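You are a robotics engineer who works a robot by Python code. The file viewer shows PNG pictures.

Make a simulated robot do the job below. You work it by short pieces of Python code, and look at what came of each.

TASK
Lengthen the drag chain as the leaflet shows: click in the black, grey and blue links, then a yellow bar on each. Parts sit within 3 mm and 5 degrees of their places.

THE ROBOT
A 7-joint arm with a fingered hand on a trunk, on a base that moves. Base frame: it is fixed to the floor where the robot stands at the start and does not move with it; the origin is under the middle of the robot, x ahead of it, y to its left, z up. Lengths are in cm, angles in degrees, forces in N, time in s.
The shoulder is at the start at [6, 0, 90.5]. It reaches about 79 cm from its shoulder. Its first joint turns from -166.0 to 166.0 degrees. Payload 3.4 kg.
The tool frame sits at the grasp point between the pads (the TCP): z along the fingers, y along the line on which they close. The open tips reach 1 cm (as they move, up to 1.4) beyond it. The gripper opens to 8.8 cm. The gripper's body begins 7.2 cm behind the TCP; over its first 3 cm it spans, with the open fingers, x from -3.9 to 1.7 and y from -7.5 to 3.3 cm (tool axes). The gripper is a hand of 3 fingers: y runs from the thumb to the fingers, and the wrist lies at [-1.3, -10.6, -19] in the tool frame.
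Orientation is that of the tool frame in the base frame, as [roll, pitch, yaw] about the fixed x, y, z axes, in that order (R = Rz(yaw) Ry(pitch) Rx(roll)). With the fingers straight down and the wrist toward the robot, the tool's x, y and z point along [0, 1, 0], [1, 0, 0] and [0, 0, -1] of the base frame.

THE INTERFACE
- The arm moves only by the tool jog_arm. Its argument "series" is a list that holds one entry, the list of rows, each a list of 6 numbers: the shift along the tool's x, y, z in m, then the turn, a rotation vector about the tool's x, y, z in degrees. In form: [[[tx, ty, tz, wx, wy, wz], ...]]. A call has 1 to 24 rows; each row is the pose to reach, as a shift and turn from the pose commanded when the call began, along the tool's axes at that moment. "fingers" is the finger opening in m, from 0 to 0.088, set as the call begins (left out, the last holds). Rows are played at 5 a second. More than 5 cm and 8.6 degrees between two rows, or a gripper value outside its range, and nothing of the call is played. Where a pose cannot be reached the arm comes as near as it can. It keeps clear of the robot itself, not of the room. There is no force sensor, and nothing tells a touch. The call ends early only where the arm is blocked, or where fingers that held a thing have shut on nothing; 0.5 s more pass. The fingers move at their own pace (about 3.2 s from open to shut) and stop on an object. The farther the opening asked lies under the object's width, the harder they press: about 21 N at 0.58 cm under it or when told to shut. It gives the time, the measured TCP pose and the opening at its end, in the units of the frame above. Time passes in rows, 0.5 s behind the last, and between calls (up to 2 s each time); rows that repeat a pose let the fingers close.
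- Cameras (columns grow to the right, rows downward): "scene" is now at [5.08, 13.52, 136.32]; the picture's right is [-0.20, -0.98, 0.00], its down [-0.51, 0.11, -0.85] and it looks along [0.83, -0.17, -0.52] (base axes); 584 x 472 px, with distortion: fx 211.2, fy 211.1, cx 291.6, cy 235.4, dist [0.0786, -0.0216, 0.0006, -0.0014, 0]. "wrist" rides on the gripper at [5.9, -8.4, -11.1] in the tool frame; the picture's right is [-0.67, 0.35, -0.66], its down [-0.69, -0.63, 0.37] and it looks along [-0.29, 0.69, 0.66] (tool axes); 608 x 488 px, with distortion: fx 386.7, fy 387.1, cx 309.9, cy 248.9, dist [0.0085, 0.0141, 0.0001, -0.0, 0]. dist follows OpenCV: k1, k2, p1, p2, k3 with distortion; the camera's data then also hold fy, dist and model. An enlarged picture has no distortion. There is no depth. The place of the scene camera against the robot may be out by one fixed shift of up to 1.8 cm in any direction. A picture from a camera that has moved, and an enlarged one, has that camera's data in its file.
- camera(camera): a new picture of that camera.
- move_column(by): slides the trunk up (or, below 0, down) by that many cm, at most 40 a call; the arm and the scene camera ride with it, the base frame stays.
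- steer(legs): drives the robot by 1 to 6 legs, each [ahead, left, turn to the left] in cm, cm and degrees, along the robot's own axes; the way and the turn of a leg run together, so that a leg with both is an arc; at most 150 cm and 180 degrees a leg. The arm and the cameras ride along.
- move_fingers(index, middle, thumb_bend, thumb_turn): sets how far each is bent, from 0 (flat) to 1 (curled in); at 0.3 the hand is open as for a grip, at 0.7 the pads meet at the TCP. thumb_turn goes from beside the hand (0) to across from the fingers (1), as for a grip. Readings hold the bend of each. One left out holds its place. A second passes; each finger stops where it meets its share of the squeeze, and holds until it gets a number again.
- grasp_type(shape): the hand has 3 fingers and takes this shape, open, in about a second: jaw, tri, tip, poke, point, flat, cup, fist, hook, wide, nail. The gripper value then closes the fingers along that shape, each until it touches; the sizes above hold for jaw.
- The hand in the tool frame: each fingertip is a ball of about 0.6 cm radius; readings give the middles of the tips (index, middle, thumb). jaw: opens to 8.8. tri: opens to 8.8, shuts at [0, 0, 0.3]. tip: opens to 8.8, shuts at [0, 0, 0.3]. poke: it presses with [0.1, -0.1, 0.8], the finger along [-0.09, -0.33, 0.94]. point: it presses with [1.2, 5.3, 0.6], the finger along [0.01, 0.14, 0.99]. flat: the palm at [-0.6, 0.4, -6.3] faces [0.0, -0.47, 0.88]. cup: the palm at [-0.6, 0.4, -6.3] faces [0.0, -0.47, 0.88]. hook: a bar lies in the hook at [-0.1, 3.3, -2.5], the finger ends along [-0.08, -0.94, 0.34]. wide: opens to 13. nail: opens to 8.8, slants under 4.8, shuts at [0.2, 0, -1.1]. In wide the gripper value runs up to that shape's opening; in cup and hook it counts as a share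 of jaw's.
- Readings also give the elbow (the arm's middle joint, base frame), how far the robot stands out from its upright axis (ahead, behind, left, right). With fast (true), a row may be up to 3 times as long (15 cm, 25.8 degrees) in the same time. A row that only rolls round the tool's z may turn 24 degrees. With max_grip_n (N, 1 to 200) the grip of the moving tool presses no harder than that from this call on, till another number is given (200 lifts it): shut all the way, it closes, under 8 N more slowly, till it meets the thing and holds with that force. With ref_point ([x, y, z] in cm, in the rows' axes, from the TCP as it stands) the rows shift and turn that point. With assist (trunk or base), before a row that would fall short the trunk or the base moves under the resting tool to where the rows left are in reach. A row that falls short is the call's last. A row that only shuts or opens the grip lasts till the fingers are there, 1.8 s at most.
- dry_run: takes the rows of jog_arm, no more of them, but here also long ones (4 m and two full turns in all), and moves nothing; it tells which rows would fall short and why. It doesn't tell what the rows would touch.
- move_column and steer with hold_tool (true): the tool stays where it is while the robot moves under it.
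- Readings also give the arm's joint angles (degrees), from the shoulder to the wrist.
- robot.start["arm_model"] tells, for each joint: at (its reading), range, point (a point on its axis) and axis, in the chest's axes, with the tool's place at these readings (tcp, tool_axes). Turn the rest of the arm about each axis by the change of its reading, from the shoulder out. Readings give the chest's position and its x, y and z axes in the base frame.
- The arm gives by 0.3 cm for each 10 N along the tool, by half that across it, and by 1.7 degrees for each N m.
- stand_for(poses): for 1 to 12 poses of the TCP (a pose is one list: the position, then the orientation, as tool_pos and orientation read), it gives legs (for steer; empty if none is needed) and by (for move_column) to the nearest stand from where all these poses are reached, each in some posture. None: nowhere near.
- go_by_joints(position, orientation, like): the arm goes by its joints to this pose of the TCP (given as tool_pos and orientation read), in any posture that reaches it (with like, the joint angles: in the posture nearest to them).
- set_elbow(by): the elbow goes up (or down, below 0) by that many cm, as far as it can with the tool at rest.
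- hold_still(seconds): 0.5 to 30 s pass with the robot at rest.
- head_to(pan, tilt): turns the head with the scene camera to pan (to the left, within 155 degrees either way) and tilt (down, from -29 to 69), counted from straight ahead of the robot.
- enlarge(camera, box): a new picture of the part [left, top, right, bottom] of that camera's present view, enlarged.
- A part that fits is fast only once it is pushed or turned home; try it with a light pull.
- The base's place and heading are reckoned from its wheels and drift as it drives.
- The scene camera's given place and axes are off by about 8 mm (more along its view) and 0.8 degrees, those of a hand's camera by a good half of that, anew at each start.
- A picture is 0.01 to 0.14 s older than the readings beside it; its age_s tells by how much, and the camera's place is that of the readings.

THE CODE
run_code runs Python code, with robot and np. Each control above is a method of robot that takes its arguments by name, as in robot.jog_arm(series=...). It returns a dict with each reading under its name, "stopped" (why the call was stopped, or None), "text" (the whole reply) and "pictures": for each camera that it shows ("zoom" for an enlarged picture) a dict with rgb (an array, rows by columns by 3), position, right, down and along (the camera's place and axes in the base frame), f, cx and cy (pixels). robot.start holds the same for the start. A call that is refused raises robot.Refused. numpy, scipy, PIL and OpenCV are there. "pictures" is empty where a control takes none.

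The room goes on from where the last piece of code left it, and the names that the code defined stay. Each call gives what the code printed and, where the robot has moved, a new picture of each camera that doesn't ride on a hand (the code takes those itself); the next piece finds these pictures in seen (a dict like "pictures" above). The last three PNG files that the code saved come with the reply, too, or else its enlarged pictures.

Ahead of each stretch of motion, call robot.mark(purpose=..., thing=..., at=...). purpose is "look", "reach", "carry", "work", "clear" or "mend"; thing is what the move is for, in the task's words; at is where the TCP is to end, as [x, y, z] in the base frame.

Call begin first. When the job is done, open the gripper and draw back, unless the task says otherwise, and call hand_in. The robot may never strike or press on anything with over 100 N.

Request:
begin()

```text
The code runs in /workdir/runs/start0.
time: 0.0
tool_pos: [38.93, -15.76, 108.18]
orientation: [180.0, 0.0, 90.0]
finger_gap: 8.76
shape: jaw
bend: [0.3, 0.3, 0.3, 0.97]
fingertips: [[0.48, 4.87, 0.2], [-0.91, 5.02, 0.33], [0.02, -5.11, 0.08]]
joint angles: [21.2, -10.6, -13.2, 87.1, 18.6, 72.6, -35.5]
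elbow: [3.87, -0.23, 116.75]
trunk travel left (down, up): [-37.8, 21.2]
robot x, y, heading: [0.12, -0.07, -0.1]
stands out: [45.3, 24.5, 24.0, 23.7]
chest position: [-0.08, 0.06, 90.48]
chest axes: [[1.0, 0.0, 0.0006], [0.0, 1.0, -0.0003], [-0.0006, 0.0003, 1.0]]
head pan, tilt: [-11.8, 31.6]
at 0 s; pictures: scene
```

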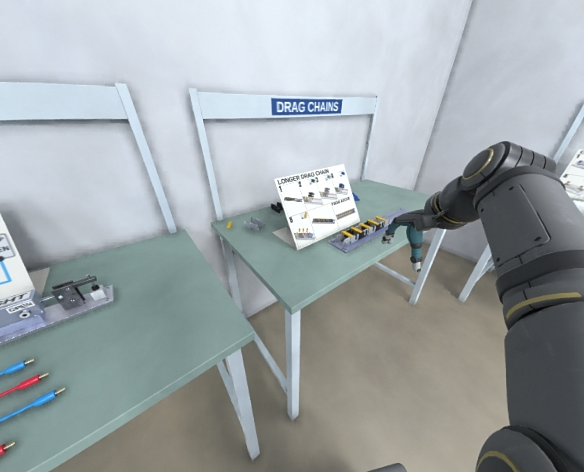

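```python
print(robot.start.keys())
print(robot.start['arm_model'])
p=robot.start['pictures']['scene']; print({k:v for k,v in p.items() if k!='rgb'})
r=robot.enlarge(camera='scene',box=[265,155,375,255])
r=robot.enlarge(camera='scene',box=[320,190,420,270])
r=robot.enlarge(camera='scene',box=[210,180,310,260])
print(r['text'])
```

```text
dict_keys(['stopped', 'text', 'time', 'tool_pos', 'orientation', 'finger_gap', 'shape', 'bend', 'fingertips', 'joint angles', 'elbow', 'trunk travel left (down, up)', 'robot x, y, heading', 'stands out', 'chest position', 'chest axes', 'head pan, tilt', 'pictures', 'arm_model'])
{'at': [21.22, -10.64, -13.21, 87.12, 18.55, 72.65, -35.53], 'range': [[-164.0, 164.0], [-84.0, 118.0], [-147.0, 147.0], [2.0, 147.0], [-164.0, 164.0], [-115.0, 115.0], [-172.0, 172.0]], 'point': [[6.05, -0.03, -15.32], [6.06, -0.03, 0.03], [4.72, 0.49, 7.71], [4.36, -0.21, 26.24], [11.59, -5.41, 31.84], [28.48, -17.14, 36.66], [32.68, -17.14, 31.07]], 'axis': [[-0.0006, 0.0003, -1.0], [0.3619, 0.9322, 0.0001], [-0.1715, 0.0665, 0.9829], [0.5617, 0.8263, 0.0421], [0.7997, -0.5553, 0.2283], [0.465, 0.8134, 0.3494], [0.601, -0.0003, -0.7993]], 'slides': [False, False, False, False, False, False, False], 'tcp': [39.05, -15.87, 17.67], 'tool_axes': [[0.0007, 1.0, 0.0001], [1.0, -0.0007, -0.001], [-0.001, 0.0001, -1.0]]}
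{'position': array([  5.08,  13.52, 136.32]), 'right': array([-2.037e-01, -9.790e-01,  2.000e-04]), 'down': array([-0.5122,  0.1064, -0.8523]), 'along': array([ 0.8344, -0.1737, -0.5231]), 'f': 211.2, 'cx': 291.6, 'cy': 235.4, 'fy': 211.1, 'dist': array([ 0.0786, -0.0216,  0.0006, -0.0014,  0.    ]), 'model': 'radial', 'age_s': 0.027}
5.90 times; it has an f, cx and cy of its own
at 0 s; pictures: 002_zoom.png, 003_zoom.png, 004_zoom.png
```

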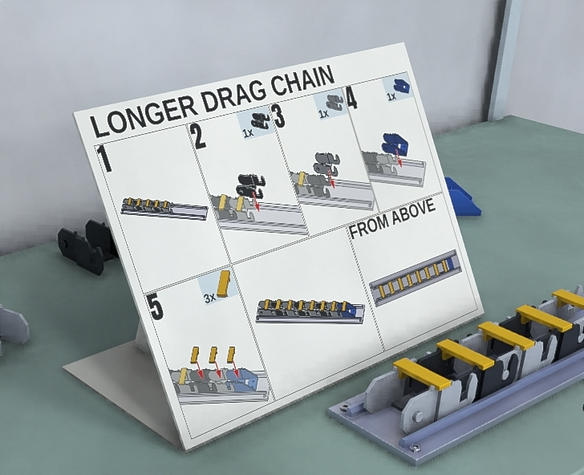

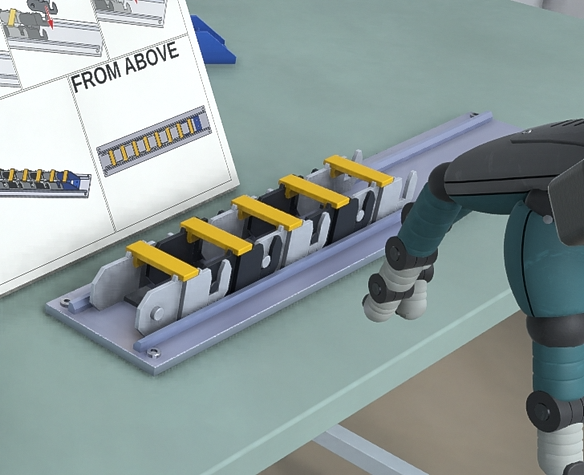

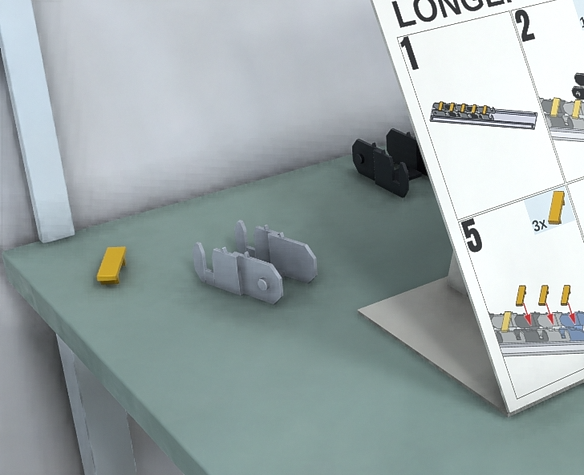

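```python
r=robot.enlarge(camera='scene',box=[272,165,352,225])
r=robot.enlarge(camera='scene',box=[340,160,440,240])
r=robot.enlarge(camera='scene',box=[190,150,450,360])
print(r['text'])
print({k:v for k,v in r['pictures']['zoom'].items() if k!='rgb'})
```

```text
2.31 times; it has an f, cx and cy of its own
{'position': array([  5.08,  13.52, 136.32]), 'right': array([-2.037e-01, -9.790e-01,  2.000e-04]), 'down': array([-0.5122,  0.1064, -0.8523]), 'along': array([ 0.8344, -0.1737, -0.5231]), 'f': 486.9, 'cx': 230.1, 'cy': 194.6, 'age_s': 0.027}
at 0 s; pictures: 005_zoom.png, 006_zoom.png, 007_zoom.png
```

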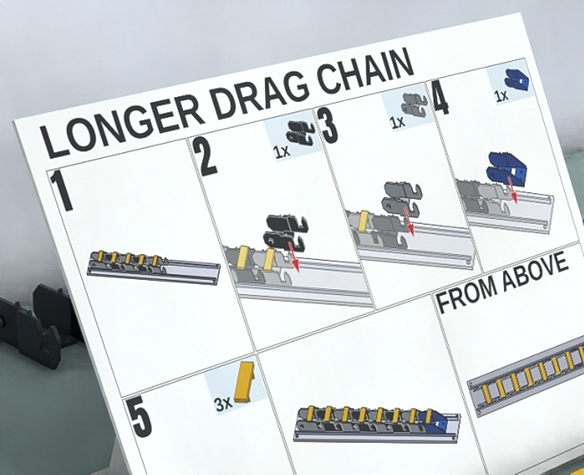

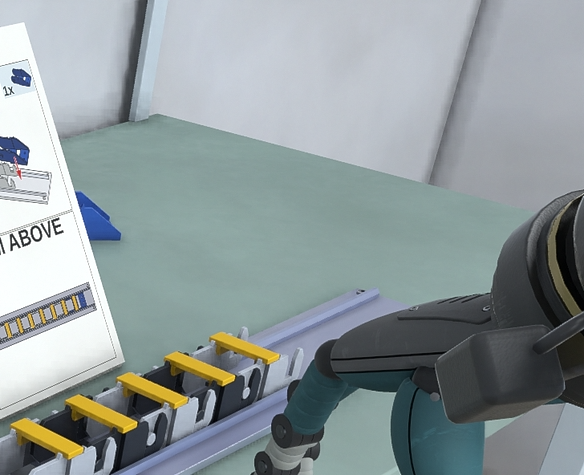

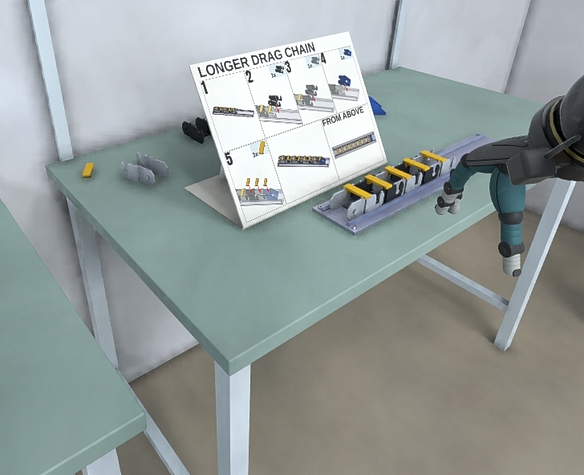

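```python
import cv2, os
from PIL import Image
from scipy.spatial.transform import Rotation as Rot
np.set_printoptions(precision=2,suppress=True,linewidth=160)
def ray(p,u,v):
    fy=p.get('fy',p['f'])
    if 'dist' in p and p['dist'] is not None:
        K=np.array([[p['f'],0,p['cx']],[0,fy,p['cy']],[0,0,1.]])
        x,y=cv2.undistortPoints(np.array([[[u,v]]],float),K,np.array(p['dist'],float))[0,0]
    else:
        x,y=(u-p['cx'])/p['f'],(v-p['cy'])/fy
    d=x*np.array(p['right'])+y*np.array(p['down'])+np.array(p['along'])
    return np.array(p['position'],float),d/np.linalg.norm(d)
def onz(p,u,v,z):
    o,d=ray(p,u,v); return o+d*(z-o[2])/d[2]
def proj(p,P):
    P=np.atleast_2d(np.array(P,float))-np.array(p['position'])
    c=np.stack([P@np.array(p['right']),P@np.array(p['down']),P@np.array(p['along'])],1)
    fy=p.get('fy',p['f'])
    K=np.array([[p['f'],0,p['cx']],[0,fy,p['cy']],[0,0,1.]])
    d=np.array(p['dist'],float) if p.get('dist') is not None else np.zeros(5)
    return cv2.projectPoints(c,np.zeros(3),np.zeros(3),K,d)[0][:,0]
def tri(rays):
    A=np.zeros((3,3));b=np.zeros(3)
    for o,d in rays:
        M=np.eye(3)-np.outer(d,d);A+=M;b+=M@o
    X=np.linalg.solve(A,b)
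    return X,[float(np.linalg.norm(np.cross(X-o,d))) for o,d in rays]
s0=robot.start['pictures']['scene']
z0=r['pictures']['zoom']
print('leg bottom',onz(s0,293,419,0), onz(s0,413,304,0), onz(s0,252,459,0))
for z in (70,75,80,85):
    print(z,[onz(z0,*q,z) for q in [(229,360),(47,166),(398,68)]], onz(s0,254,332,z))
w=robot.camera(camera='wrist')
print(w['text'])
Image.fromarray(w['pictures']['wrist']['rgb']).save('w.png')
```

```text
leg bottom [50.09  3.31  0.  ] [ 101.17 -104.9     0.  ] [40.63 23.88  0.  ]
70 [array([59.01,  2.47, 70.  ]), array([137. ,  39.9,  70. ]), array([ 202.51, -105.06,   70.  ])] [51.91 16.81 70.  ]
75 [array([54.95,  3.31, 75.  ]), array([127.05,  37.91,  75.  ]), array([187.63, -96.12,  75.  ])] [48.38 16.56 75.  ]
80 [array([50.88,  4.14, 80.  ]), array([117.11,  35.92,  80.  ]), array([172.74, -87.18,  80.  ])] [44.85 16.32 80.  ]
85 [array([46.82,  4.97, 85.  ]), array([107.16,  33.94,  85.  ]), array([157.86, -78.24,  85.  ])] [41.32 16.07 85.  ]
taken
at 0 s; pictures: w.png
```

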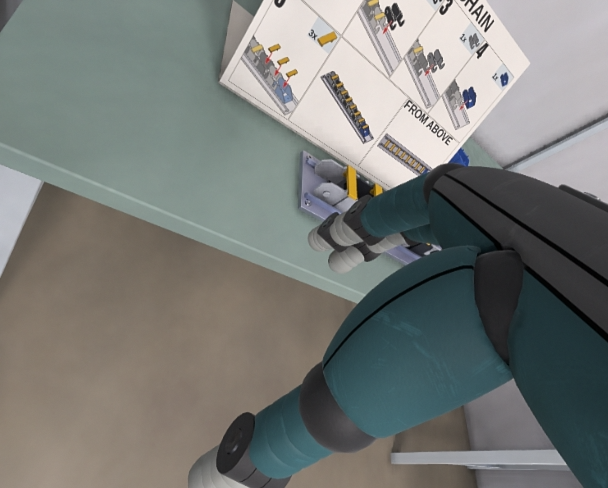

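```python
w0=w['pictures']['wrist']
print({k:v for k,v in w0.items() if k!='rgb'})
for a,b in [((244,229),(220,82)),((352,31),(530,63)),((354,234),(299,206)),((313,208),(302,150))]:
    print(tri([ray(z0,*a),ray(w0,*b)]))
r=robot.enlarge(camera='wrist',box=[340,0,480,110])
r=robot.enlarge(camera='wrist',box=[225,10,385,150])
r=robot.enlarge(camera='wrist',box=[400,30,530,140])
```

```text
{'position': array([ 30.53,  -9.93, 119.11]), 'right': array([ 0.35, -0.67,  0.66]), 'down': array([-0.63, -0.68, -0.37]), 'along': array([ 0.7 , -0.29, -0.66]), 'f': 386.7, 'cx': 309.9, 'cy': 248.9, 'fy': 387.1, 'dist': array([ 0.01,  0.01,  0.  , -0.  ,  0.  ]), 'model': 'radial', 'age_s': 0.032}
(array([70.61, -2.45, 88.81]), [0.5802971147130224, 0.5802971147130337])
(array([ 94.96, -28.73, 113.49]), [0.7574319581413945, 0.7574319581413967])
(array([ 62.3 , -18.15,  91.44]), [0.6541635473849875, 0.654163547384983])
(array([ 70.6 , -14.54,  91.25]), [0.42339725789907307, 0.423397257899098])
at 0 s; pictures: 009_zoom.png, 010_zoom.png, 011_zoom.png
```

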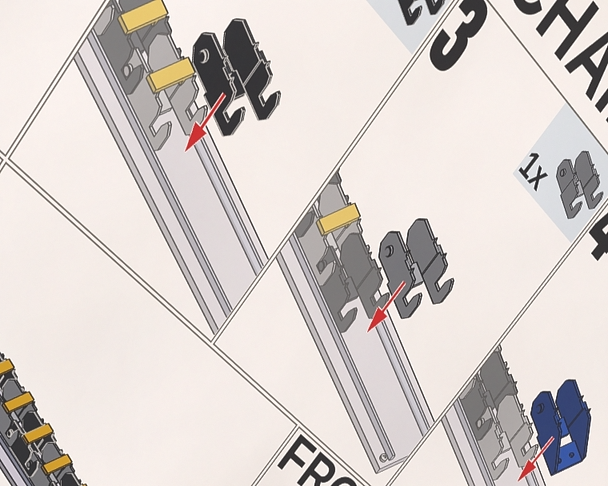

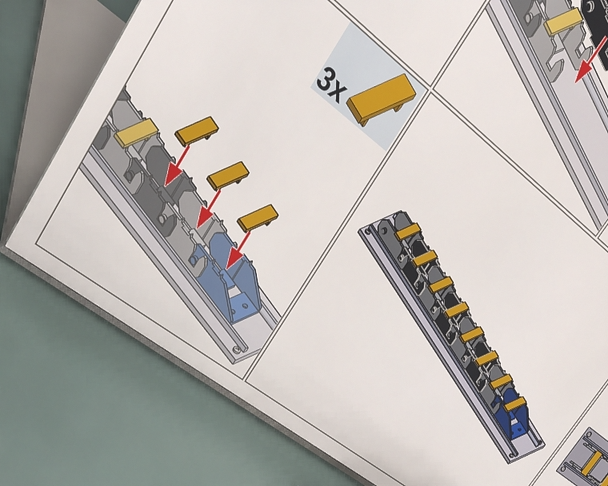

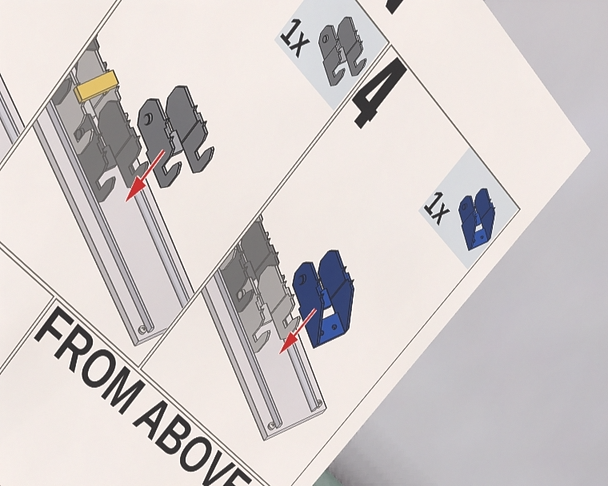

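```python
for z in (85,89):
    print('z',z)
    for n,q in dict(FL=(229,360),BL=(47,166),BR=(398,68),frontedge=(495,205),bar=(88,172),grey=(143,178),black=(197,138),blue=(380,112),leafL=(244,229),leafR=(387,164),leafback=(184,187),plateFL=(354,236),plateBL=(313,209),plateBR=(478,134)).items():
        print(n,onz(z0,*q,z))
    print('other table',onz(s0,254,332,z),onz(s0,45,471,z),onz(s0,183,231,z))
```

```text
z 85
FL [46.82  4.97 85.  ]
BL [107.16  33.94  85.  ]
BR [157.86 -78.24  85.  ]
frontedge [ 72.66 -53.24  85.  ]
bar [102.46  24.88  85.  ]
grey [97.35 13.29 85.  ]
black [114.95  -0.94  85.  ]
blue [121.51 -53.35  85.  ]
leafL [74.8  -3.56 85.  ]
leafR [ 92.64 -40.68  85.  ]
leafback [91.82  5.2  85.  ]
plateFL [ 68.77 -22.14  85.  ]
plateBL [ 78.52 -18.05  85.  ]
plateBR [102.87 -70.85  85.  ]
other table [41.32 16.07 85.  ] [24.11 49.95 85.  ] [101.25  45.73  85.  ]
z 89
FL [43.56  5.64 89.  ]
BL [99.21 32.34 89.  ]
BR [145.95 -71.09  89.  ]
frontedge [ 67.39 -48.04  89.  ]
bar [94.87 24.   89.  ]
grey [90.16 13.31 89.  ]
black [106.38   0.18  89.  ]
blue [112.43 -48.14  89.  ]
leafL [69.36 -2.23 89.  ]
leafR [ 85.81 -36.46  89.  ]
leafback [85.06  5.85 89.  ]
plateFL [ 63.8  -19.36  89.  ]
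plateBL [ 72.79 -15.59  89.  ]
plateBR [ 95.25 -64.27  89.  ]
other table [38.49 15.87 89.  ] [22.63 47.11 89.  ] [93.75 43.21 89.  ]
at 0 s; pictures: none, as the robot has not moved
```

```python
zA=robot.enlarge(camera='scene',box=[210,180,310,260])['pictures']['zoom']
zB=robot.enlarge(camera='scene',box=[320,190,420,270])['pictures']['zoom']
zC=robot.enlarge(camera='scene',box=[225,280,325,360])['pictures']['zoom']
robot.mark(purpose='look',thing='links and bars behind the leaflet',at=[38.9,-15.8,128.2])
r=robot.move_column(by=20)
print(r['text'])
```

```text
time: 2.8
tool_pos: [38.91, -15.77, 128.06]
orientation: [180.0, 0.0, 89.9]
finger_gap: 8.77
shape: jaw
bend: [0.3, 0.3, 0.3, 0.97]
fingertips: [[0.48, 4.87, 0.2], [-0.91, 5.02, 0.33], [0.02, -5.11, 0.08]]
joint angles: [20.7, -10.7, -13.7, 87.3, 18.4, 72.5, -35.5]
elbow: [4.03, -0.06, 136.73]
trunk travel left (down, up): [-57.8, 1.2]
robot x, y, heading: [0.12, -0.07, -0.1]
stands out: [45.3, 24.5, 24.0, 23.7]
chest position: [-0.13, -0.02, 110.4]
chest axes: [[1.0, 0.0, 0.0007], [0.0, 1.0, -0.0003], [-0.0007, 0.0003, 1.0]]
head pan, tilt: [-11.8, 31.6]
at 3 s; pictures: scene, 012_zoom.png, 013_zoom.png, 014_zoom.png
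```

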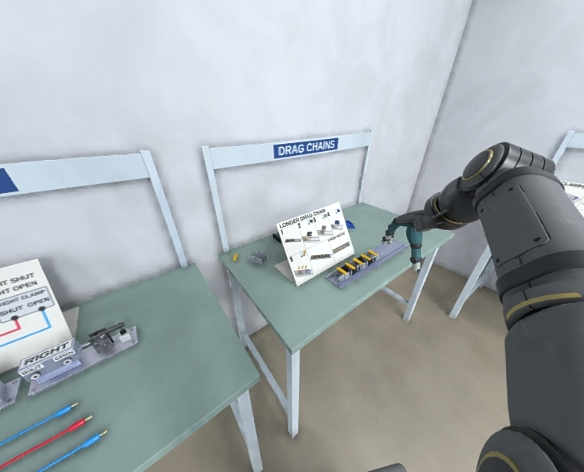

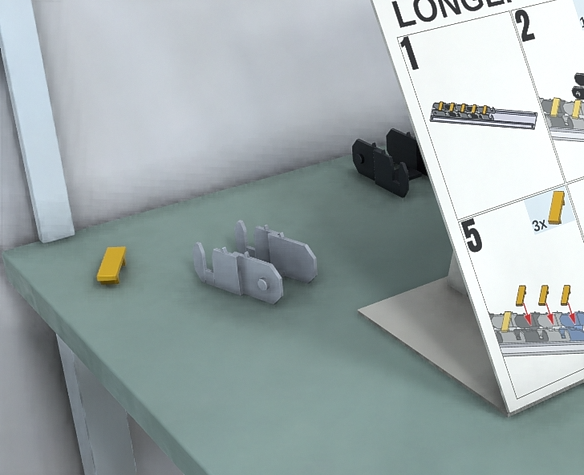

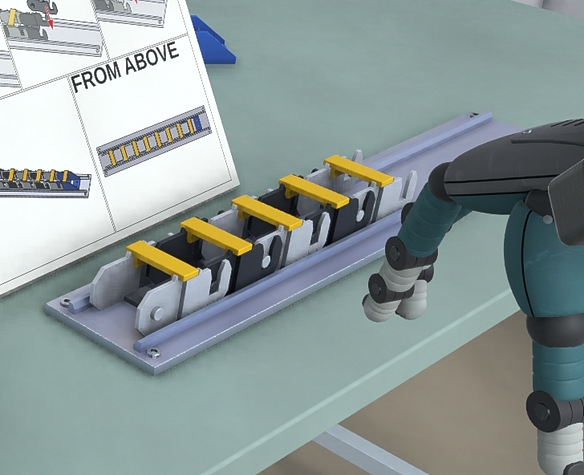

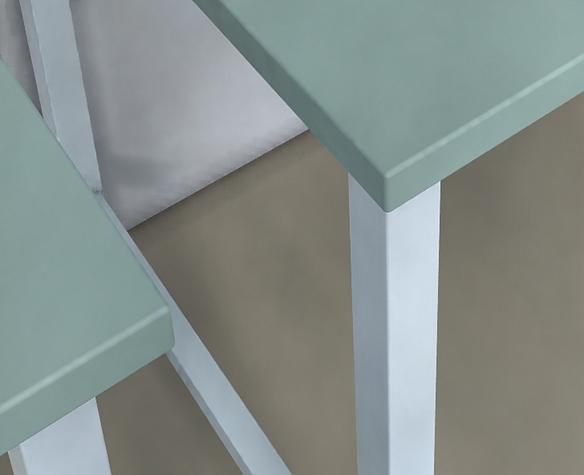

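```python
s1=seen['scene']
zA1=robot.enlarge(camera='scene',box=[215,220,315,300])['pictures']['zoom']
zB1=robot.enlarge(camera='scene',box=[315,215,415,295])['pictures']['zoom']
zC1=robot.enlarge(camera='scene',box=[225,320,325,400])['pictures']['zoom']
```

```text
at 3 s; pictures: 017_zoom.png, 018_zoom.png, 019_zoom.png
```

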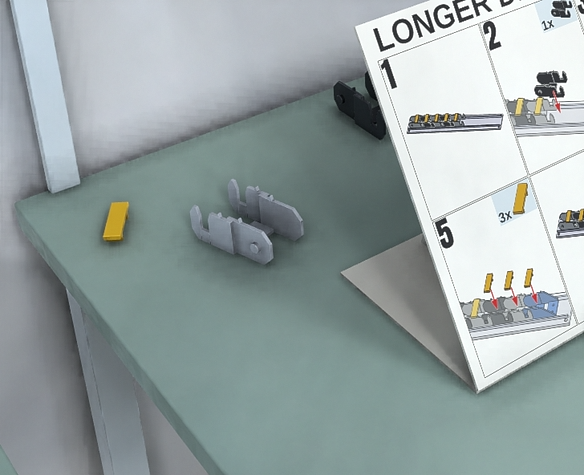

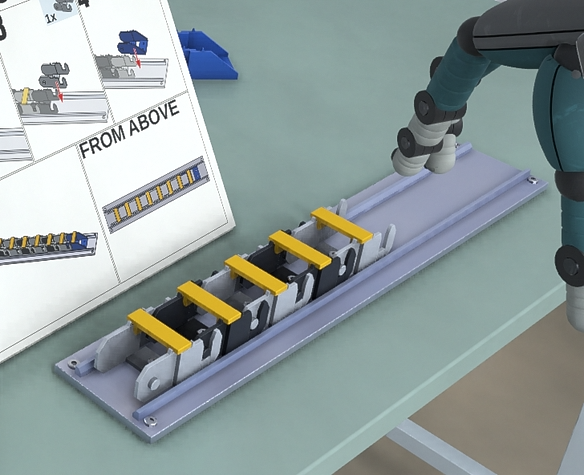

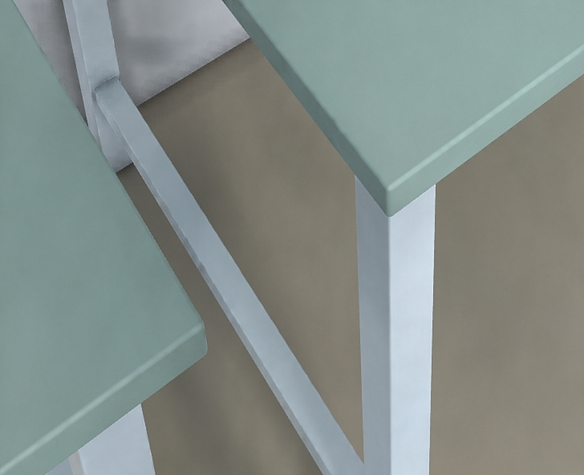

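```python
for n,(p,a,q,b) in dict(corner=(zC,(386,177),zC1,(389,190)),leafback=(zA,(358,311),zA1,(341,272)),leafL=(zA,(510,414),zA1,(478,392)),BL=(zA,(2,254),zA1,(15,203)),
   screwFL=(zB,(154,352),zB1,(151,420)),screwBL=(zB,(67,301),zB1,(73,363)),leafR=(zB,(240,187),zB1,(235,227)),pin=(zB,(160,315),zB1,(154,384)),gpin=(zA,(262,285),zA1,(254,248)),
   bar1=(zB,(186,275),zB1,(179,350)),bar5=(zB,(384,182),zB1,(363,240)),blue=(zB,(236,63),zB1,(237,78))).items():
    print(n,tri([ray(p,*a),ray(q,*b)]))
print(s1['position'],s1['along'])
```

```text
corner (array([44.81,  5.26, 87.06]), [0.08474829827771349, 0.08474829827771056])
leafback (array([90.62,  5.23, 85.43]), [0.03985818571514579, 0.039858185715152955])
leafL (array([72.87, -3.07, 86.55]), [0.04249011187785317, 0.04249011187785349])
BL (array([108.66,  34.59,  84.31]), [0.017925081620194686, 0.017925081620178043])
screwFL (array([ 69.01, -22.14,  86.85]), [0.11791968454604418, 0.11791968454602467])
screwBL (array([ 75.99, -18.47,  87.04]), [0.059920440153573416, 0.05992044015356939])
leafR (array([ 92.2 , -40.55,  85.55]), [0.07877640912954692, 0.07877640912953418])
pin (array([ 71.08, -23.17,  88.4 ]), [0.015084224039755414, 0.015084224039729631])
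gpin (array([93.49, 12.51, 87.06]), [0.029251925127216298, 0.029251925127215715])
bar1 (array([ 71.63, -25.02,  91.05]), [0.09005248298616148, 0.09005248298616975])
bar5 (array([ 82.04, -46.68,  90.56]), [0.10673891913656319, 0.10673891913653727])
blue (array([119.91, -54.42,  84.73]), [0.057028248696672036, 0.05702824869668396])
[  5.06  13.52 156.33] [ 0.83 -0.17 -0.52]
at 3 s; pictures: none, as the robot has not moved
```

```python
from scipy.optimize import least_squares
def corr(p,dr,dt=(0,0,0)):
    q=dict(p); M=np.stack([p['right'],p['down'],p['along']],1)
    U,_,Vt=np.linalg.svd(M); M=U@Vt
    M2=M@Rot.from_rotvec(np.radians(dr)).as_matrix()
    q['right'],q['down'],q['along']=M2.T; q['position']=np.array(p['position'])+M@np.array(dt,float); return q
pts=dict(corner=(zC,(386,177),zC1,(389,190)),leafback=(zA,(358,311),zA1,(341,272)),leafL=(zA,(510,414),zA1,(478,392)),BL=(zA,(2,254),zA1,(15,203)),leafR=(zB,(240,187),zB1,(235,227)),blue=(zB,(236,63),zB1,(237,78)),post=(zA,(74,234),zA1,(79,183)),c2=(zC,(168,309),zC1,(203,322)))
def res(x):
    out=[]
    for n,(p,a,q,b) in pts.items():
        A=onz(corr(p,x[:3]),*a,x[3]); out+=list(proj(corr(q,x[:3]),A)[0]-np.array(b))
    return np.r_[out,x[:3]/0.6]
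sol=least_squares(res,[0,0,0,88.]); print(sol.x,res(sol.x))
print(np.sqrt(np.diag(np.linalg.inv(sol.jac.T@sol.jac))))
x=sol.x
for n,(p,a,q,b) in pts.items(): print(n,onz(corr(q,x[:3]),*b,x[3]))
print('edge',onz(corr(zC1,x[:3]),583,49,x[3]),onz(corr(zB1,x[:3]),330,474,x[3]),onz(corr(zB1,x[:3]),560,288,x[3]))
print('leg',onz(corr(s1,x[:3]),293,437,0),onz(corr(s1,x[:3]),407,322,0),onz(corr(s1,x[:3]),453,319,0))
```

```text
[ 0.8  -0.19  0.31 86.15] [-0.84 -1.25  0.17  0.24  0.66 -2.59  0.23  2.56  0.68 -0.35  0.72  0.87  1.01 -0.72 -0.36  1.58  1.34 -0.32  0.52]
[0.1  0.51 0.32 0.11]
corner [46.71  5.23 86.15]
leafback [92.34  5.36 86.15]
leafL [75.27 -3.2  86.15]
BL [109.44  34.75  86.15]
leafR [ 93.88 -40.8   86.15]
blue [121.07 -54.31  86.15]
post [111.6   28.84  86.15]
c2 [41.72 16.3  86.15]
edge [53.24 -8.81 86.15] [ 63.45 -33.51  86.15] [ 79.21 -64.67  86.15]
leg [51.96  3.84 -0.  ] [ 102.74 -104.87    0.  ] [  98.5  -144.21    0.  ]
at 3 s; pictures: none, as the robot has not moved
```

```python
DR=x[:3].copy(); ZT=86.15
TH=np.radians(25.0); O=np.array([46.7,5.2,0]); Nn=np.array([np.cos(TH),np.sin(TH),0]); Tt=np.array([np.sin(TH),-np.cos(TH),0])
def tab(P): d=np.array(P)-O; return np.array([d@Tt,d@Nn,P[2]-ZT])
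def W(r,d,h): return O+r*Tt+d*Nn+np.array([0,0,ZT+h])
A=corr(zA,DR);A1=corr(zA1,DR);B1=corr(zB1,DR);B=corr(zB,DR)
for n,p,q,h in [('bar a',A1,(112,237),1),('bar b',A1,(120,203),1),('grey near L',A1,(200,240),0),('grey near R',A1,(266,264),0),('grey far R',A1,(298,241),0),('black L',A,(358,174),0),('black R',A,(403,197),0),('blue tip',B1,(237,78),0),('blue',B1,(192,79),0),
  ('plateFL',B1,(153,443),0),('plateBL',B1,(54,372),0),('plateFR',B1,(547,187),0),('leafL',A1,(478,392),0),('leafR',B1,(235,227),0),('leafback',A1,(341,272),0)]:
    print(n,tab(onz(p,*q,ZT+h)))
for n,(p,a,q,b) in dict(leaftop=(corr(z0,DR),(190,65),A1,(356,27)),pin=(B,(160,315),B1,(154,384)),gpin=(A,(262,285),A1,(254,248)),bar1=(B,(186,275),B1,(179,350)),bar5=(B,(384,182),B1,(363,240)),hook=(B,(412,171),B1,(392,225)),
   signL=(corr(s0,DR),(272,115),corr(s1,DR),(275,160)),signR=(corr(s0,DR),(341,114),corr(s1,DR),(337,150))).items():
    X,e=tri([ray(p,*a),ray(q,*b)]); print(n,tab(X),e[0])
print(tab(np.array([0,0,0.])))
```

```text
bar a [ 4.55 57.29  1.  ]
bar b [ 7.36 61.81  1.  ]
grey near L [11.28 53.25  0.  ]
grey near R [14.39 46.47  0.  ]
grey far R [18.42 47.64  0.  ]
black L [33.7  64.58  0.  ]
black R [34.22 57.34  0.  ]
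blue tip [85.37 42.25  0.  ]
blue [81.08 45.23  0.  ]
plateFL [34.13  8.83  0.  ]
plateBL [33.7  19.09  0.  ]
plateFR [91.75  9.01  0.  ]
leafL [19.69 22.34  0.  ]
leafR [61.63 23.33  0.  ]
leafback [19.15 41.44  0.  ]
leaftop [19.   36.66 26.62] 0.014453364795753655
pin [36.76 11.37  2.63] 0.08624967835717341
gpin [13.73 47.2   1.66] 0.005160490831979633
bar1 [38.63 11.02  5.34] 0.012698331081637171
bar5 [62.65 11.2   5.06] 0.010822044141381515
hook [67.45 11.49  4.45] 0.08009714012798715
signL [37.47 64.74 47.01] 0.18780220863554226
signR [88.83 68.38 46.24] 0.05368991925103309
[-15.02 -44.52 -86.15]
at 3 s; pictures: none, as the robot has not moved
```

```python
robot.mark(purpose='look',thing='floor and base, before driving to the table',at=[38.9,-15.8,128.1])
r=robot.head_to(pan=-80,tilt=69)
print(r['text'])
```

```text
time: 4.6
tool_pos: [38.96, -15.82, 128.14]
orientation: [180.0, 0.0, 90.0]
finger_gap: 8.77
shape: jaw
bend: [0.3, 0.3, 0.3, 0.97]
fingertips: [[0.48, 4.87, 0.2], [-0.91, 5.02, 0.33], [0.02, -5.11, 0.08]]
joint angles: [20.7, -10.6, -13.7, 86.9, 18.4, 72.7, -35.4]
elbow: [4.03, -0.06, 136.73]
trunk travel left (down, up): [-57.8, 1.2]
robot x, y, heading: [0.12, -0.07, -0.1]
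stands out: [45.3, 24.5, 23.7, 23.7]
chest position: [-0.11, -0.01, 110.48]
chest axes: [[1.0, 0.0, 0.0007], [0.0, 1.0, -0.0003], [-0.0007, 0.0003, 1.0]]
head pan, tilt: [-80.0, 68.8]
at 5 s; pictures: scene
```

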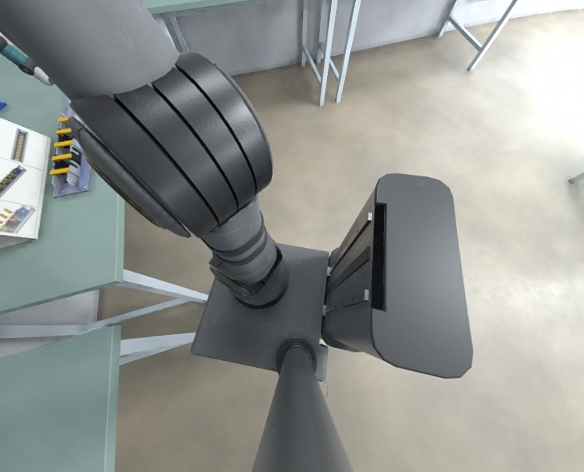

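```python
s2=corr(seen['scene'],DR); print(s2['position'])
for z in (95,90,85,80):
    print(z,'armbase',proj(s2,[6,0,z])[0],[onz(s2,*q,z)[:2] for q in [(191,353),(324,381),(330,251),(296,355)]])
for z in (115,120,125,130): print(z,[onz(s2,*q,z)[:2] for q in [(375,190),(370,335),(470,370),(452,195)]])
zz=robot.enlarge(camera='scene',box=[180,220,400,400])
print('wall',tab(onz(corr(zC,DR),128,231,0)),tab(onz(corr(zC,DR),308,130,0)))
print('legs',[tab(onz(s2,*q,0)) for q in [(322,105),(339,101),(470,70),(572,181)]])
```

```text
[ -4.95   9.33 150.2 ]
95 armbase [257.47 275.49] [array([16.51, 19.18]), array([-13.48,  19.48]), array([-11.96,  -9.84]), array([-6.79, 15.86])]
90 armbase [260.2  279.03] [array([18.46, 20.07]), array([-14.25,  20.4 ]), array([-12.6 , -11.57]), array([-6.95, 16.45])]
85 armbase [262.54 282.06] [array([20.4 , 20.96]), array([-15.02,  21.32]), array([-13.23, -13.31]), array([-7.12, 17.04])]
80 armbase [264.56 284.69] [array([22.34, 21.86]), array([-15.8 ,  22.24]), array([-13.87, -15.04]), array([-7.28, 17.64])]
115 [array([-16.65, -16.71]), array([-16.47,   9.04]), array([-29.72,  10.76]), array([-30.51, -17.72])]
120 [array([-14.99, -13.02]), array([-14.83,   9.08]), array([-26.2 ,  10.56]), array([-26.88, -13.88])]
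125 [array([-13.33,  -9.32]), array([-13.19,   9.12]), array([-22.68,  10.35]), array([-23.25, -10.03])]
130 [array([-11.67,  -5.62]), array([-11.56,   9.16]), array([-19.17,  10.15]), array([-19.62,  -6.19])]
wall [ 11.18  72.26 -86.15] [ 39.24  72.3  -86.15]
legs [array([ 159.36, -125.72,  -86.15]), array([ 159.76, -143.52,  -86.15]), array([ 161.5 , -285.09,  -86.15]), array([  19.4 , -286.53,  -86.15])]
at 5 s; pictures: 022_zoom.png
```

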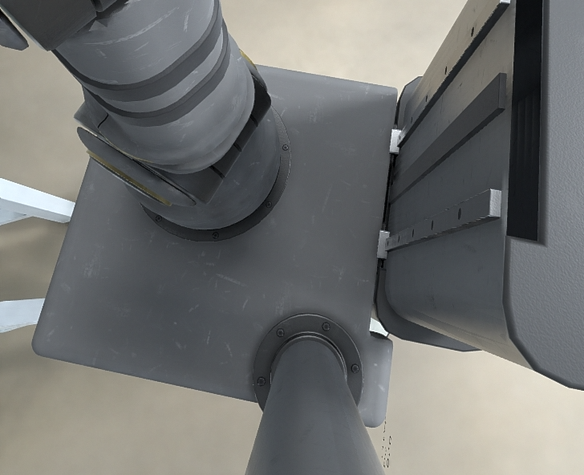

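```python
robot.mark(purpose='look',thing='links and yellow bars',at=[38.9,-15.8,128.1])
r=robot.head_to(pan=-65,tilt=28)
print(r['pictures']['scene']['position'])
```

```text
Traceback (most recent call last):
  File "code13", line 4, in <module>
    print(r['pictures']['scene']['position'])
          ~~~~~~~~~~~~~^^^^^^^^^
KeyError: 'scene'
at 6 s; pictures: scene
```

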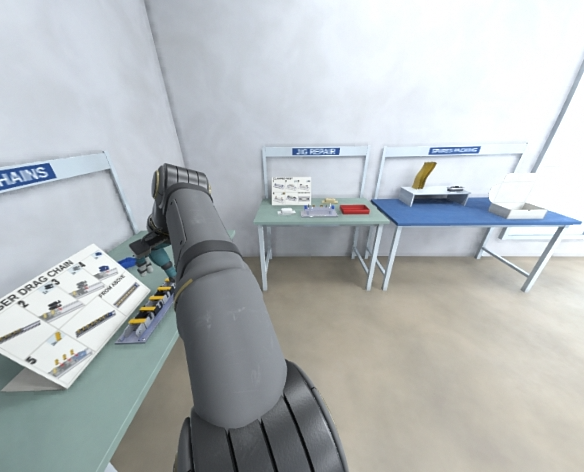

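```python
s3=seen['scene']; print(s3['position'])
r=robot.enlarge(camera='scene',box=[250,140,390,250])
r=robot.enlarge(camera='scene',box=[380,130,570,250])
w=robot.camera(camera='wrist'); w1=w['pictures']['wrist']
r=robot.enlarge(camera='wrist',box=[0,0,608,488])
```

```text
[ -1.17   5.31 156.99]
at 6 s; pictures: 025_zoom.png, 026_zoom.png, 028_zoom.png
```

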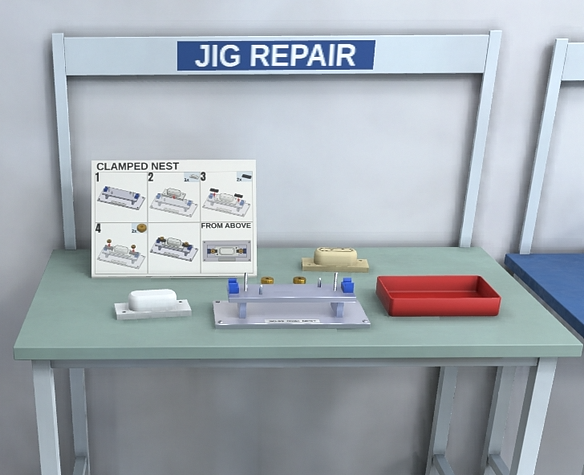

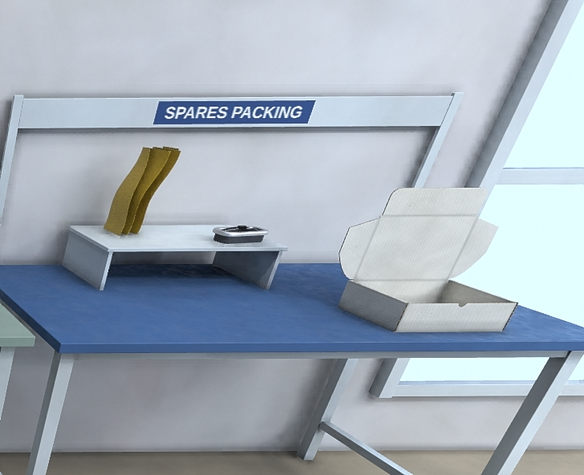

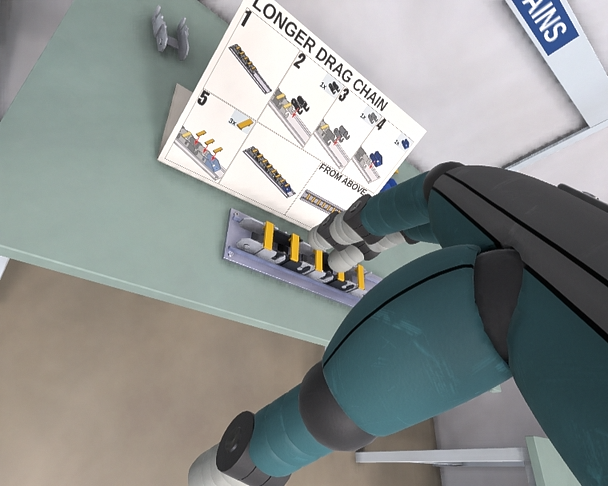

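```python
def Rtool(yaw,tilt=0,side=0):
    # yaw: heading of tool y (base deg); tilt: fingers lean forward (toward +y heading); side: lean about tool y
    y=np.array([np.cos(np.radians(yaw)),np.sin(np.radians(yaw)),0]); z=np.array([0,0,-1.]); x=np.cross(y,z)
    return np.stack([x,y,z],1)@Rot.from_euler('x',-tilt,degrees=True).as_matrix()@Rot.from_euler('y',side,degrees=True).as_matrix()
def rpy(R): return Rot.from_matrix(R).as_euler('xyz',degrees=True)
for n,P in dict(black=W(36,61,3),grey=W(15,50,3),bar=W(6,59.5,1),blue=W(81,47,3)).items():
    for t in (0,30):
        R=Rtool(25,t)
        try:
            r=robot.stand_for(poses=[[float(v) for v in list(P)+list(rpy(R))]])
            print(n,t,R[:,2],r['text'])
        except Exception as e: print(n,t,e)
```

```text
black 0 [ 0.  0. -1.] legs: [[60.0, -22.5, 0.0], [0.0, 0.0, 15.0]]
by: -20.0
black 30 [ 0.45  0.21 -0.87] legs: [[52.5, -22.5, 0.0]]
by: -20.0
grey 0 [ 0.  0. -1.] legs: [[52.5, -22.5, 0.0]]
by: -20.0
grey 30 [ 0.45  0.21 -0.87] legs: [[45.0, -22.5, 0.0]]
by: -20.0
bar 0 [ 0.  0. -1.] legs: [[60.0, -22.5, 0.0], [0.0, 0.0, 15.0]]
by: -20.0
bar 30 [ 0.45  0.21 -0.87] legs: [[60.0, -22.5, 0.0], [0.0, 0.0, 15.0]]
by: -20.0
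blue 0 [ 0.  0. -1.] legs: [[67.5, -52.5, 0.0]]
by: -20.0
blue 30 [ 0.45  0.21 -0.87] legs: [[60.0, -45.0, 0.0]]
by: -20.0
at 6 s; pictures: scene
```

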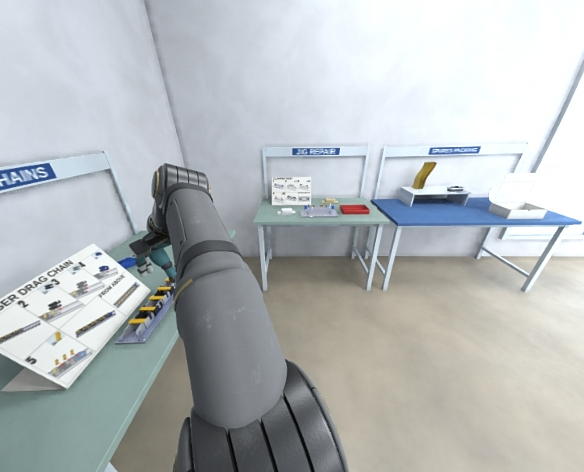

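```python
robot.mark(purpose='look',thing='links and yellow bars',at=[38.9,-15.8,128.1])
r=robot.head_to(pan=-155,tilt=25)
```

```text
at 8 s; pictures: scene
```

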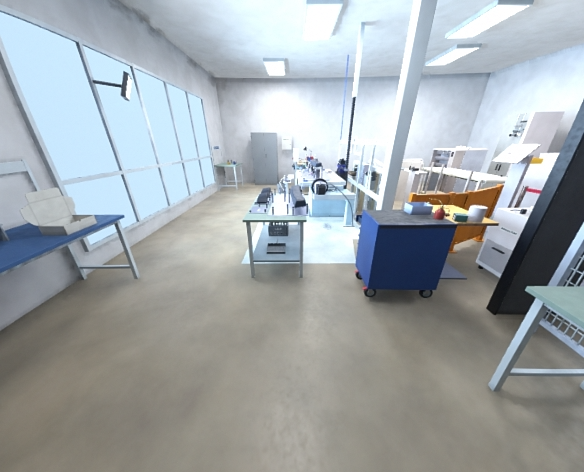

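```python
s4=seen['scene']; print(s4['position'])
zT=robot.enlarge(camera='scene',box=[395,175,495,245])['pictures']['zoom']
zT2=robot.enlarge(camera='scene',box=[235,160,355,250])['pictures']['zoom']
```

```text
[-16.76  10.8  157.57]
at 8 s; pictures: 040_zoom.png, 041_zoom.png
```

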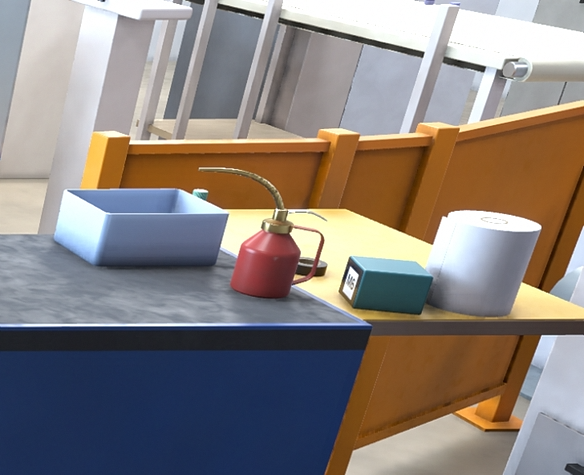

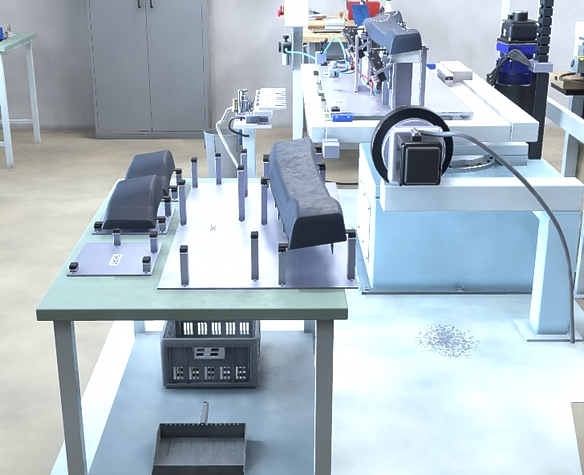

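```python
r=robot.head_to(pan=105,tilt=30)
```

```text
at 12 s; pictures: scene
```

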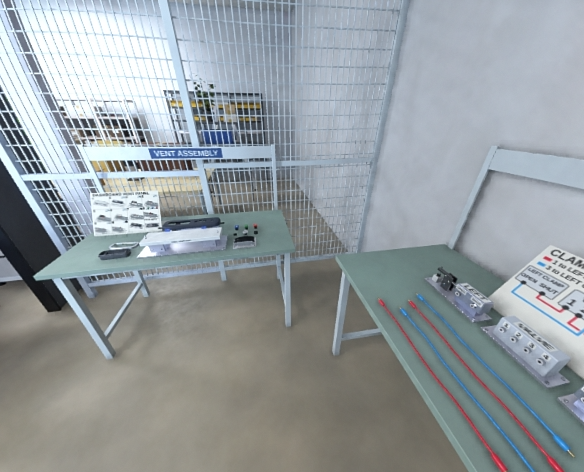

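```python
def ortho(p,r0,r1,d0,d1,h=0,s=6):
    rr,dd=np.meshgrid(np.arange(r0,r1,1/s),np.arange(d1,d0,-1/s))
    P=O+rr[...,None]*Tt+dd[...,None]*Nn+np.array([0,0,ZT+h])
    uv=proj(p,P.reshape(-1,3)).reshape(rr.shape+(2,)).astype(np.float32)
    return cv2.remap(np.ascontiguousarray(p['rgb']),uv[...,0],uv[...,1],cv2.INTER_CUBIC)
ims=[ortho(corr(p,DR),-5,150,-5,75,s=4) for p in (s0,s1,s3)]+[ortho(w1,-5,150,-5,75,s=4)]
Image.fromarray(np.vstack([np.hstack(ims[:2]),np.hstack(ims[2:])])).save('o.png')
```

```text
at 12 s; pictures: o.png
```

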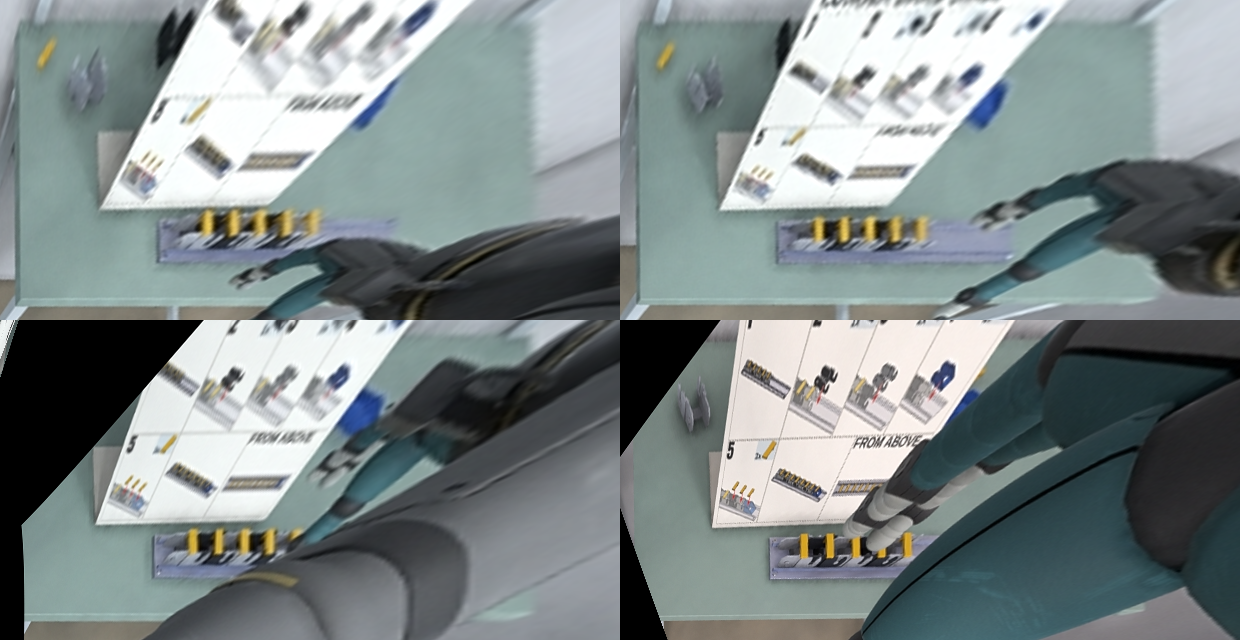

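```python
s5=seen['scene']
robot.mark(purpose='look',thing='base outline, before driving under the table edge',at=[38.9,-15.8,128.1])
r=robot.head_to(pan=75,tilt=62)
z6=robot.enlarge(camera='scene',box=[180,292,400,472])['pictures']['zoom']
print(z6['position'])
```

```text
[ -4.1   23.37 151.05]
at 14 s; pictures: scene, 045_zoom.png
```

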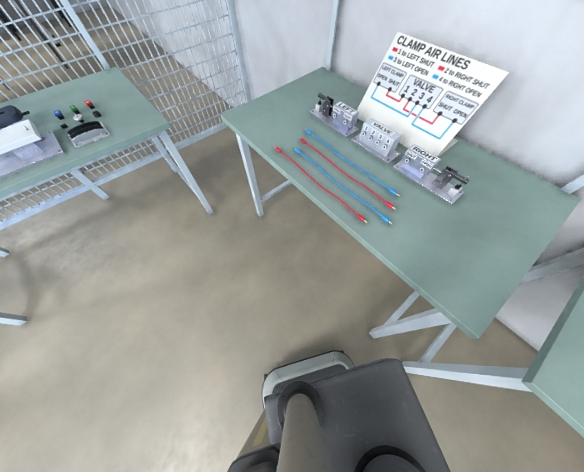

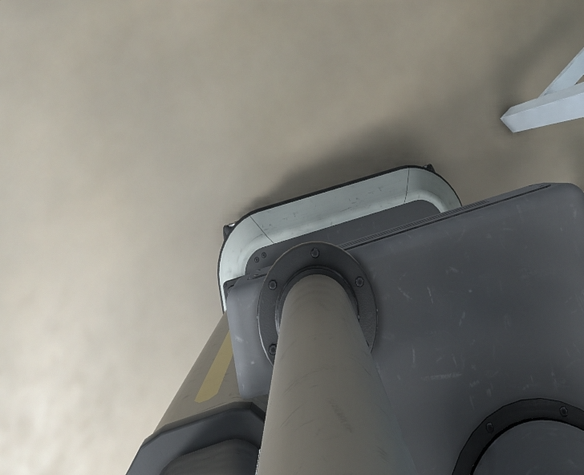

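```python
s6=seen['scene']; z2=zz['pictures']['zoom']
Z6=corr(z6,DR); Z2=corr(z2,DR)
for q in [(232,222),(425,166),(219,270),(462,205),(408,166),(250,212)]: print('base',onz(Z6,*q,10))
for z in (82,86,90,94):
    print(z)
    print('  2:',[onz(Z2,*q,z)[:2] for q in [(279,331),(326,328),(353,367),(261,381),(35,354),(385,426),(216,235)]])
    print('  6:',[onz(Z6,*q,z)[:2] for q in [(273,349),(273,285),(315,253),(360,282),(578,185),(225,282),(490,427),(562,410)]])
```

```text
base [-19.7   18.85  10.  ]
base [22.85 18.04 10.  ]
base [-23.94  11.5   10.  ]
base [27.72  9.23 10.  ]
base [19.3 19.  10. ]
base [-15.68  19.61  10.  ]
82
  2: [array([-3.79, 15.19]), array([-8.7 , 14.05]), array([-12.04,  17.19]), array([-2.78, 20.09]), array([21.27, 21.73]), array([-15.93,  21.85]), array([5.02, 6.8 ])]
  6: [array([-10.13,  10.31]), array([-8.96, 15.01]), array([-4.29, 16.44]), array([-0.69, 13.04]), array([23.87, 14.96]), array([-13.43,  16.46]), array([7.19, 0.08]), array([13.9 , -0.55])]
86
  2: [array([-3.86, 14.85]), array([-8.48, 13.77]), array([-11.62,  16.73]), array([-2.91, 19.46]), array([19.73, 21.01]), array([-15.28,  21.11]), array([4.44, 6.95])]
  6: [array([-9.78, 11.06]), array([-8.68, 15.5 ]), array([-4.27, 16.84]), array([-0.89, 13.64]), array([22.25, 15.45]), array([-12.89,  16.86]), array([6.54, 1.43]), array([12.85,  0.84])]
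90
  2: [array([-3.92, 14.5 ]), array([-8.26, 13.49]), array([-11.21,  16.27]), array([-3.04, 18.83]), array([18.19, 20.28]), array([-14.64,  20.38]), array([3.85, 7.1 ])]
  6: [array([-9.43, 11.82]), array([-8.39, 15.98]), array([-4.26, 17.24]), array([-1.08, 14.24]), array([20.63, 15.94]), array([-12.35,  17.26]), array([5.88, 2.78]), array([11.81,  2.22])]
94
  2: [array([-3.99, 14.16]), array([-8.04, 13.22]), array([-10.79,  15.81]), array([-3.17, 18.2 ]), array([16.66, 19.55]), array([-13.99,  19.64]), array([3.27, 7.24])]
  6: [array([-9.08, 12.58]), array([-8.11, 16.47]), array([-4.25, 17.64]), array([-1.28, 14.83]), array([19.01, 16.42]), array([-11.81,  17.66]), array([5.23, 4.13]), array([10.77,  3.61])]
at 14 s; pictures: none, as the robot has not moved
```

```python
z6b=robot.enlarge(camera='scene',box=[440,300,560,400])['pictures']['zoom']
z6c=robot.enlarge(camera='scene',box=[340,290,460,390])['pictures']['zoom']
def crop(p,box,s=5,name=None,grid=True):
    l,t,r_,b=box
    im=cv2.resize(np.ascontiguousarray(p['rgb'][t:b,l:r_]),None,fx=s,fy=s,interpolation=cv2.INTER_CUBIC)
    if name: Image.fromarray(im).save(name)
    return im
a=crop(s2,(90,250,210,345)); 
im=np.zeros((480,600+584+584,3),np.uint8); im[:a.shape[0],:600]=a
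for i,p in enumerate((z6b,z6c)):
    h,w_=p['rgb'].shape[:2]; im[:min(h,480),600+584*i:600+584*i+w_]=p['rgb'][:480]
Image.fromarray(im).save('o.png'); print(z6b['rgb'].shape)
for p in (s1,z2,s3,s4,s5,s6): print(p['position'],np.degrees(np.arctan2(p['along'][1],p['along'][0])),np.degrees(np.arcsin(p['along'][2])),p['right'][2])
```

```text
(475, 584, 3)
[  5.06  13.52 156.33] -11.758143961236877 -31.533701562715358 0.0002
[ -4.95   9.33 150.2 ] -79.92321355359799 -68.79622925645187 -0.0006
[ -1.17   5.31 156.99] -64.88865289374229 -27.96940393324493 -0.0005
[-16.76  10.8  157.57] -154.65472701264235 -25.112691279239954 -0.0006
[ -9.06  26.98 156.56] 104.85038678036408 -30.072802137701522 0.0005
[ -4.1   23.37 151.05] 75.02383890121096 -61.957608169507964 0.0007
at 14 s; pictures: o.png
```

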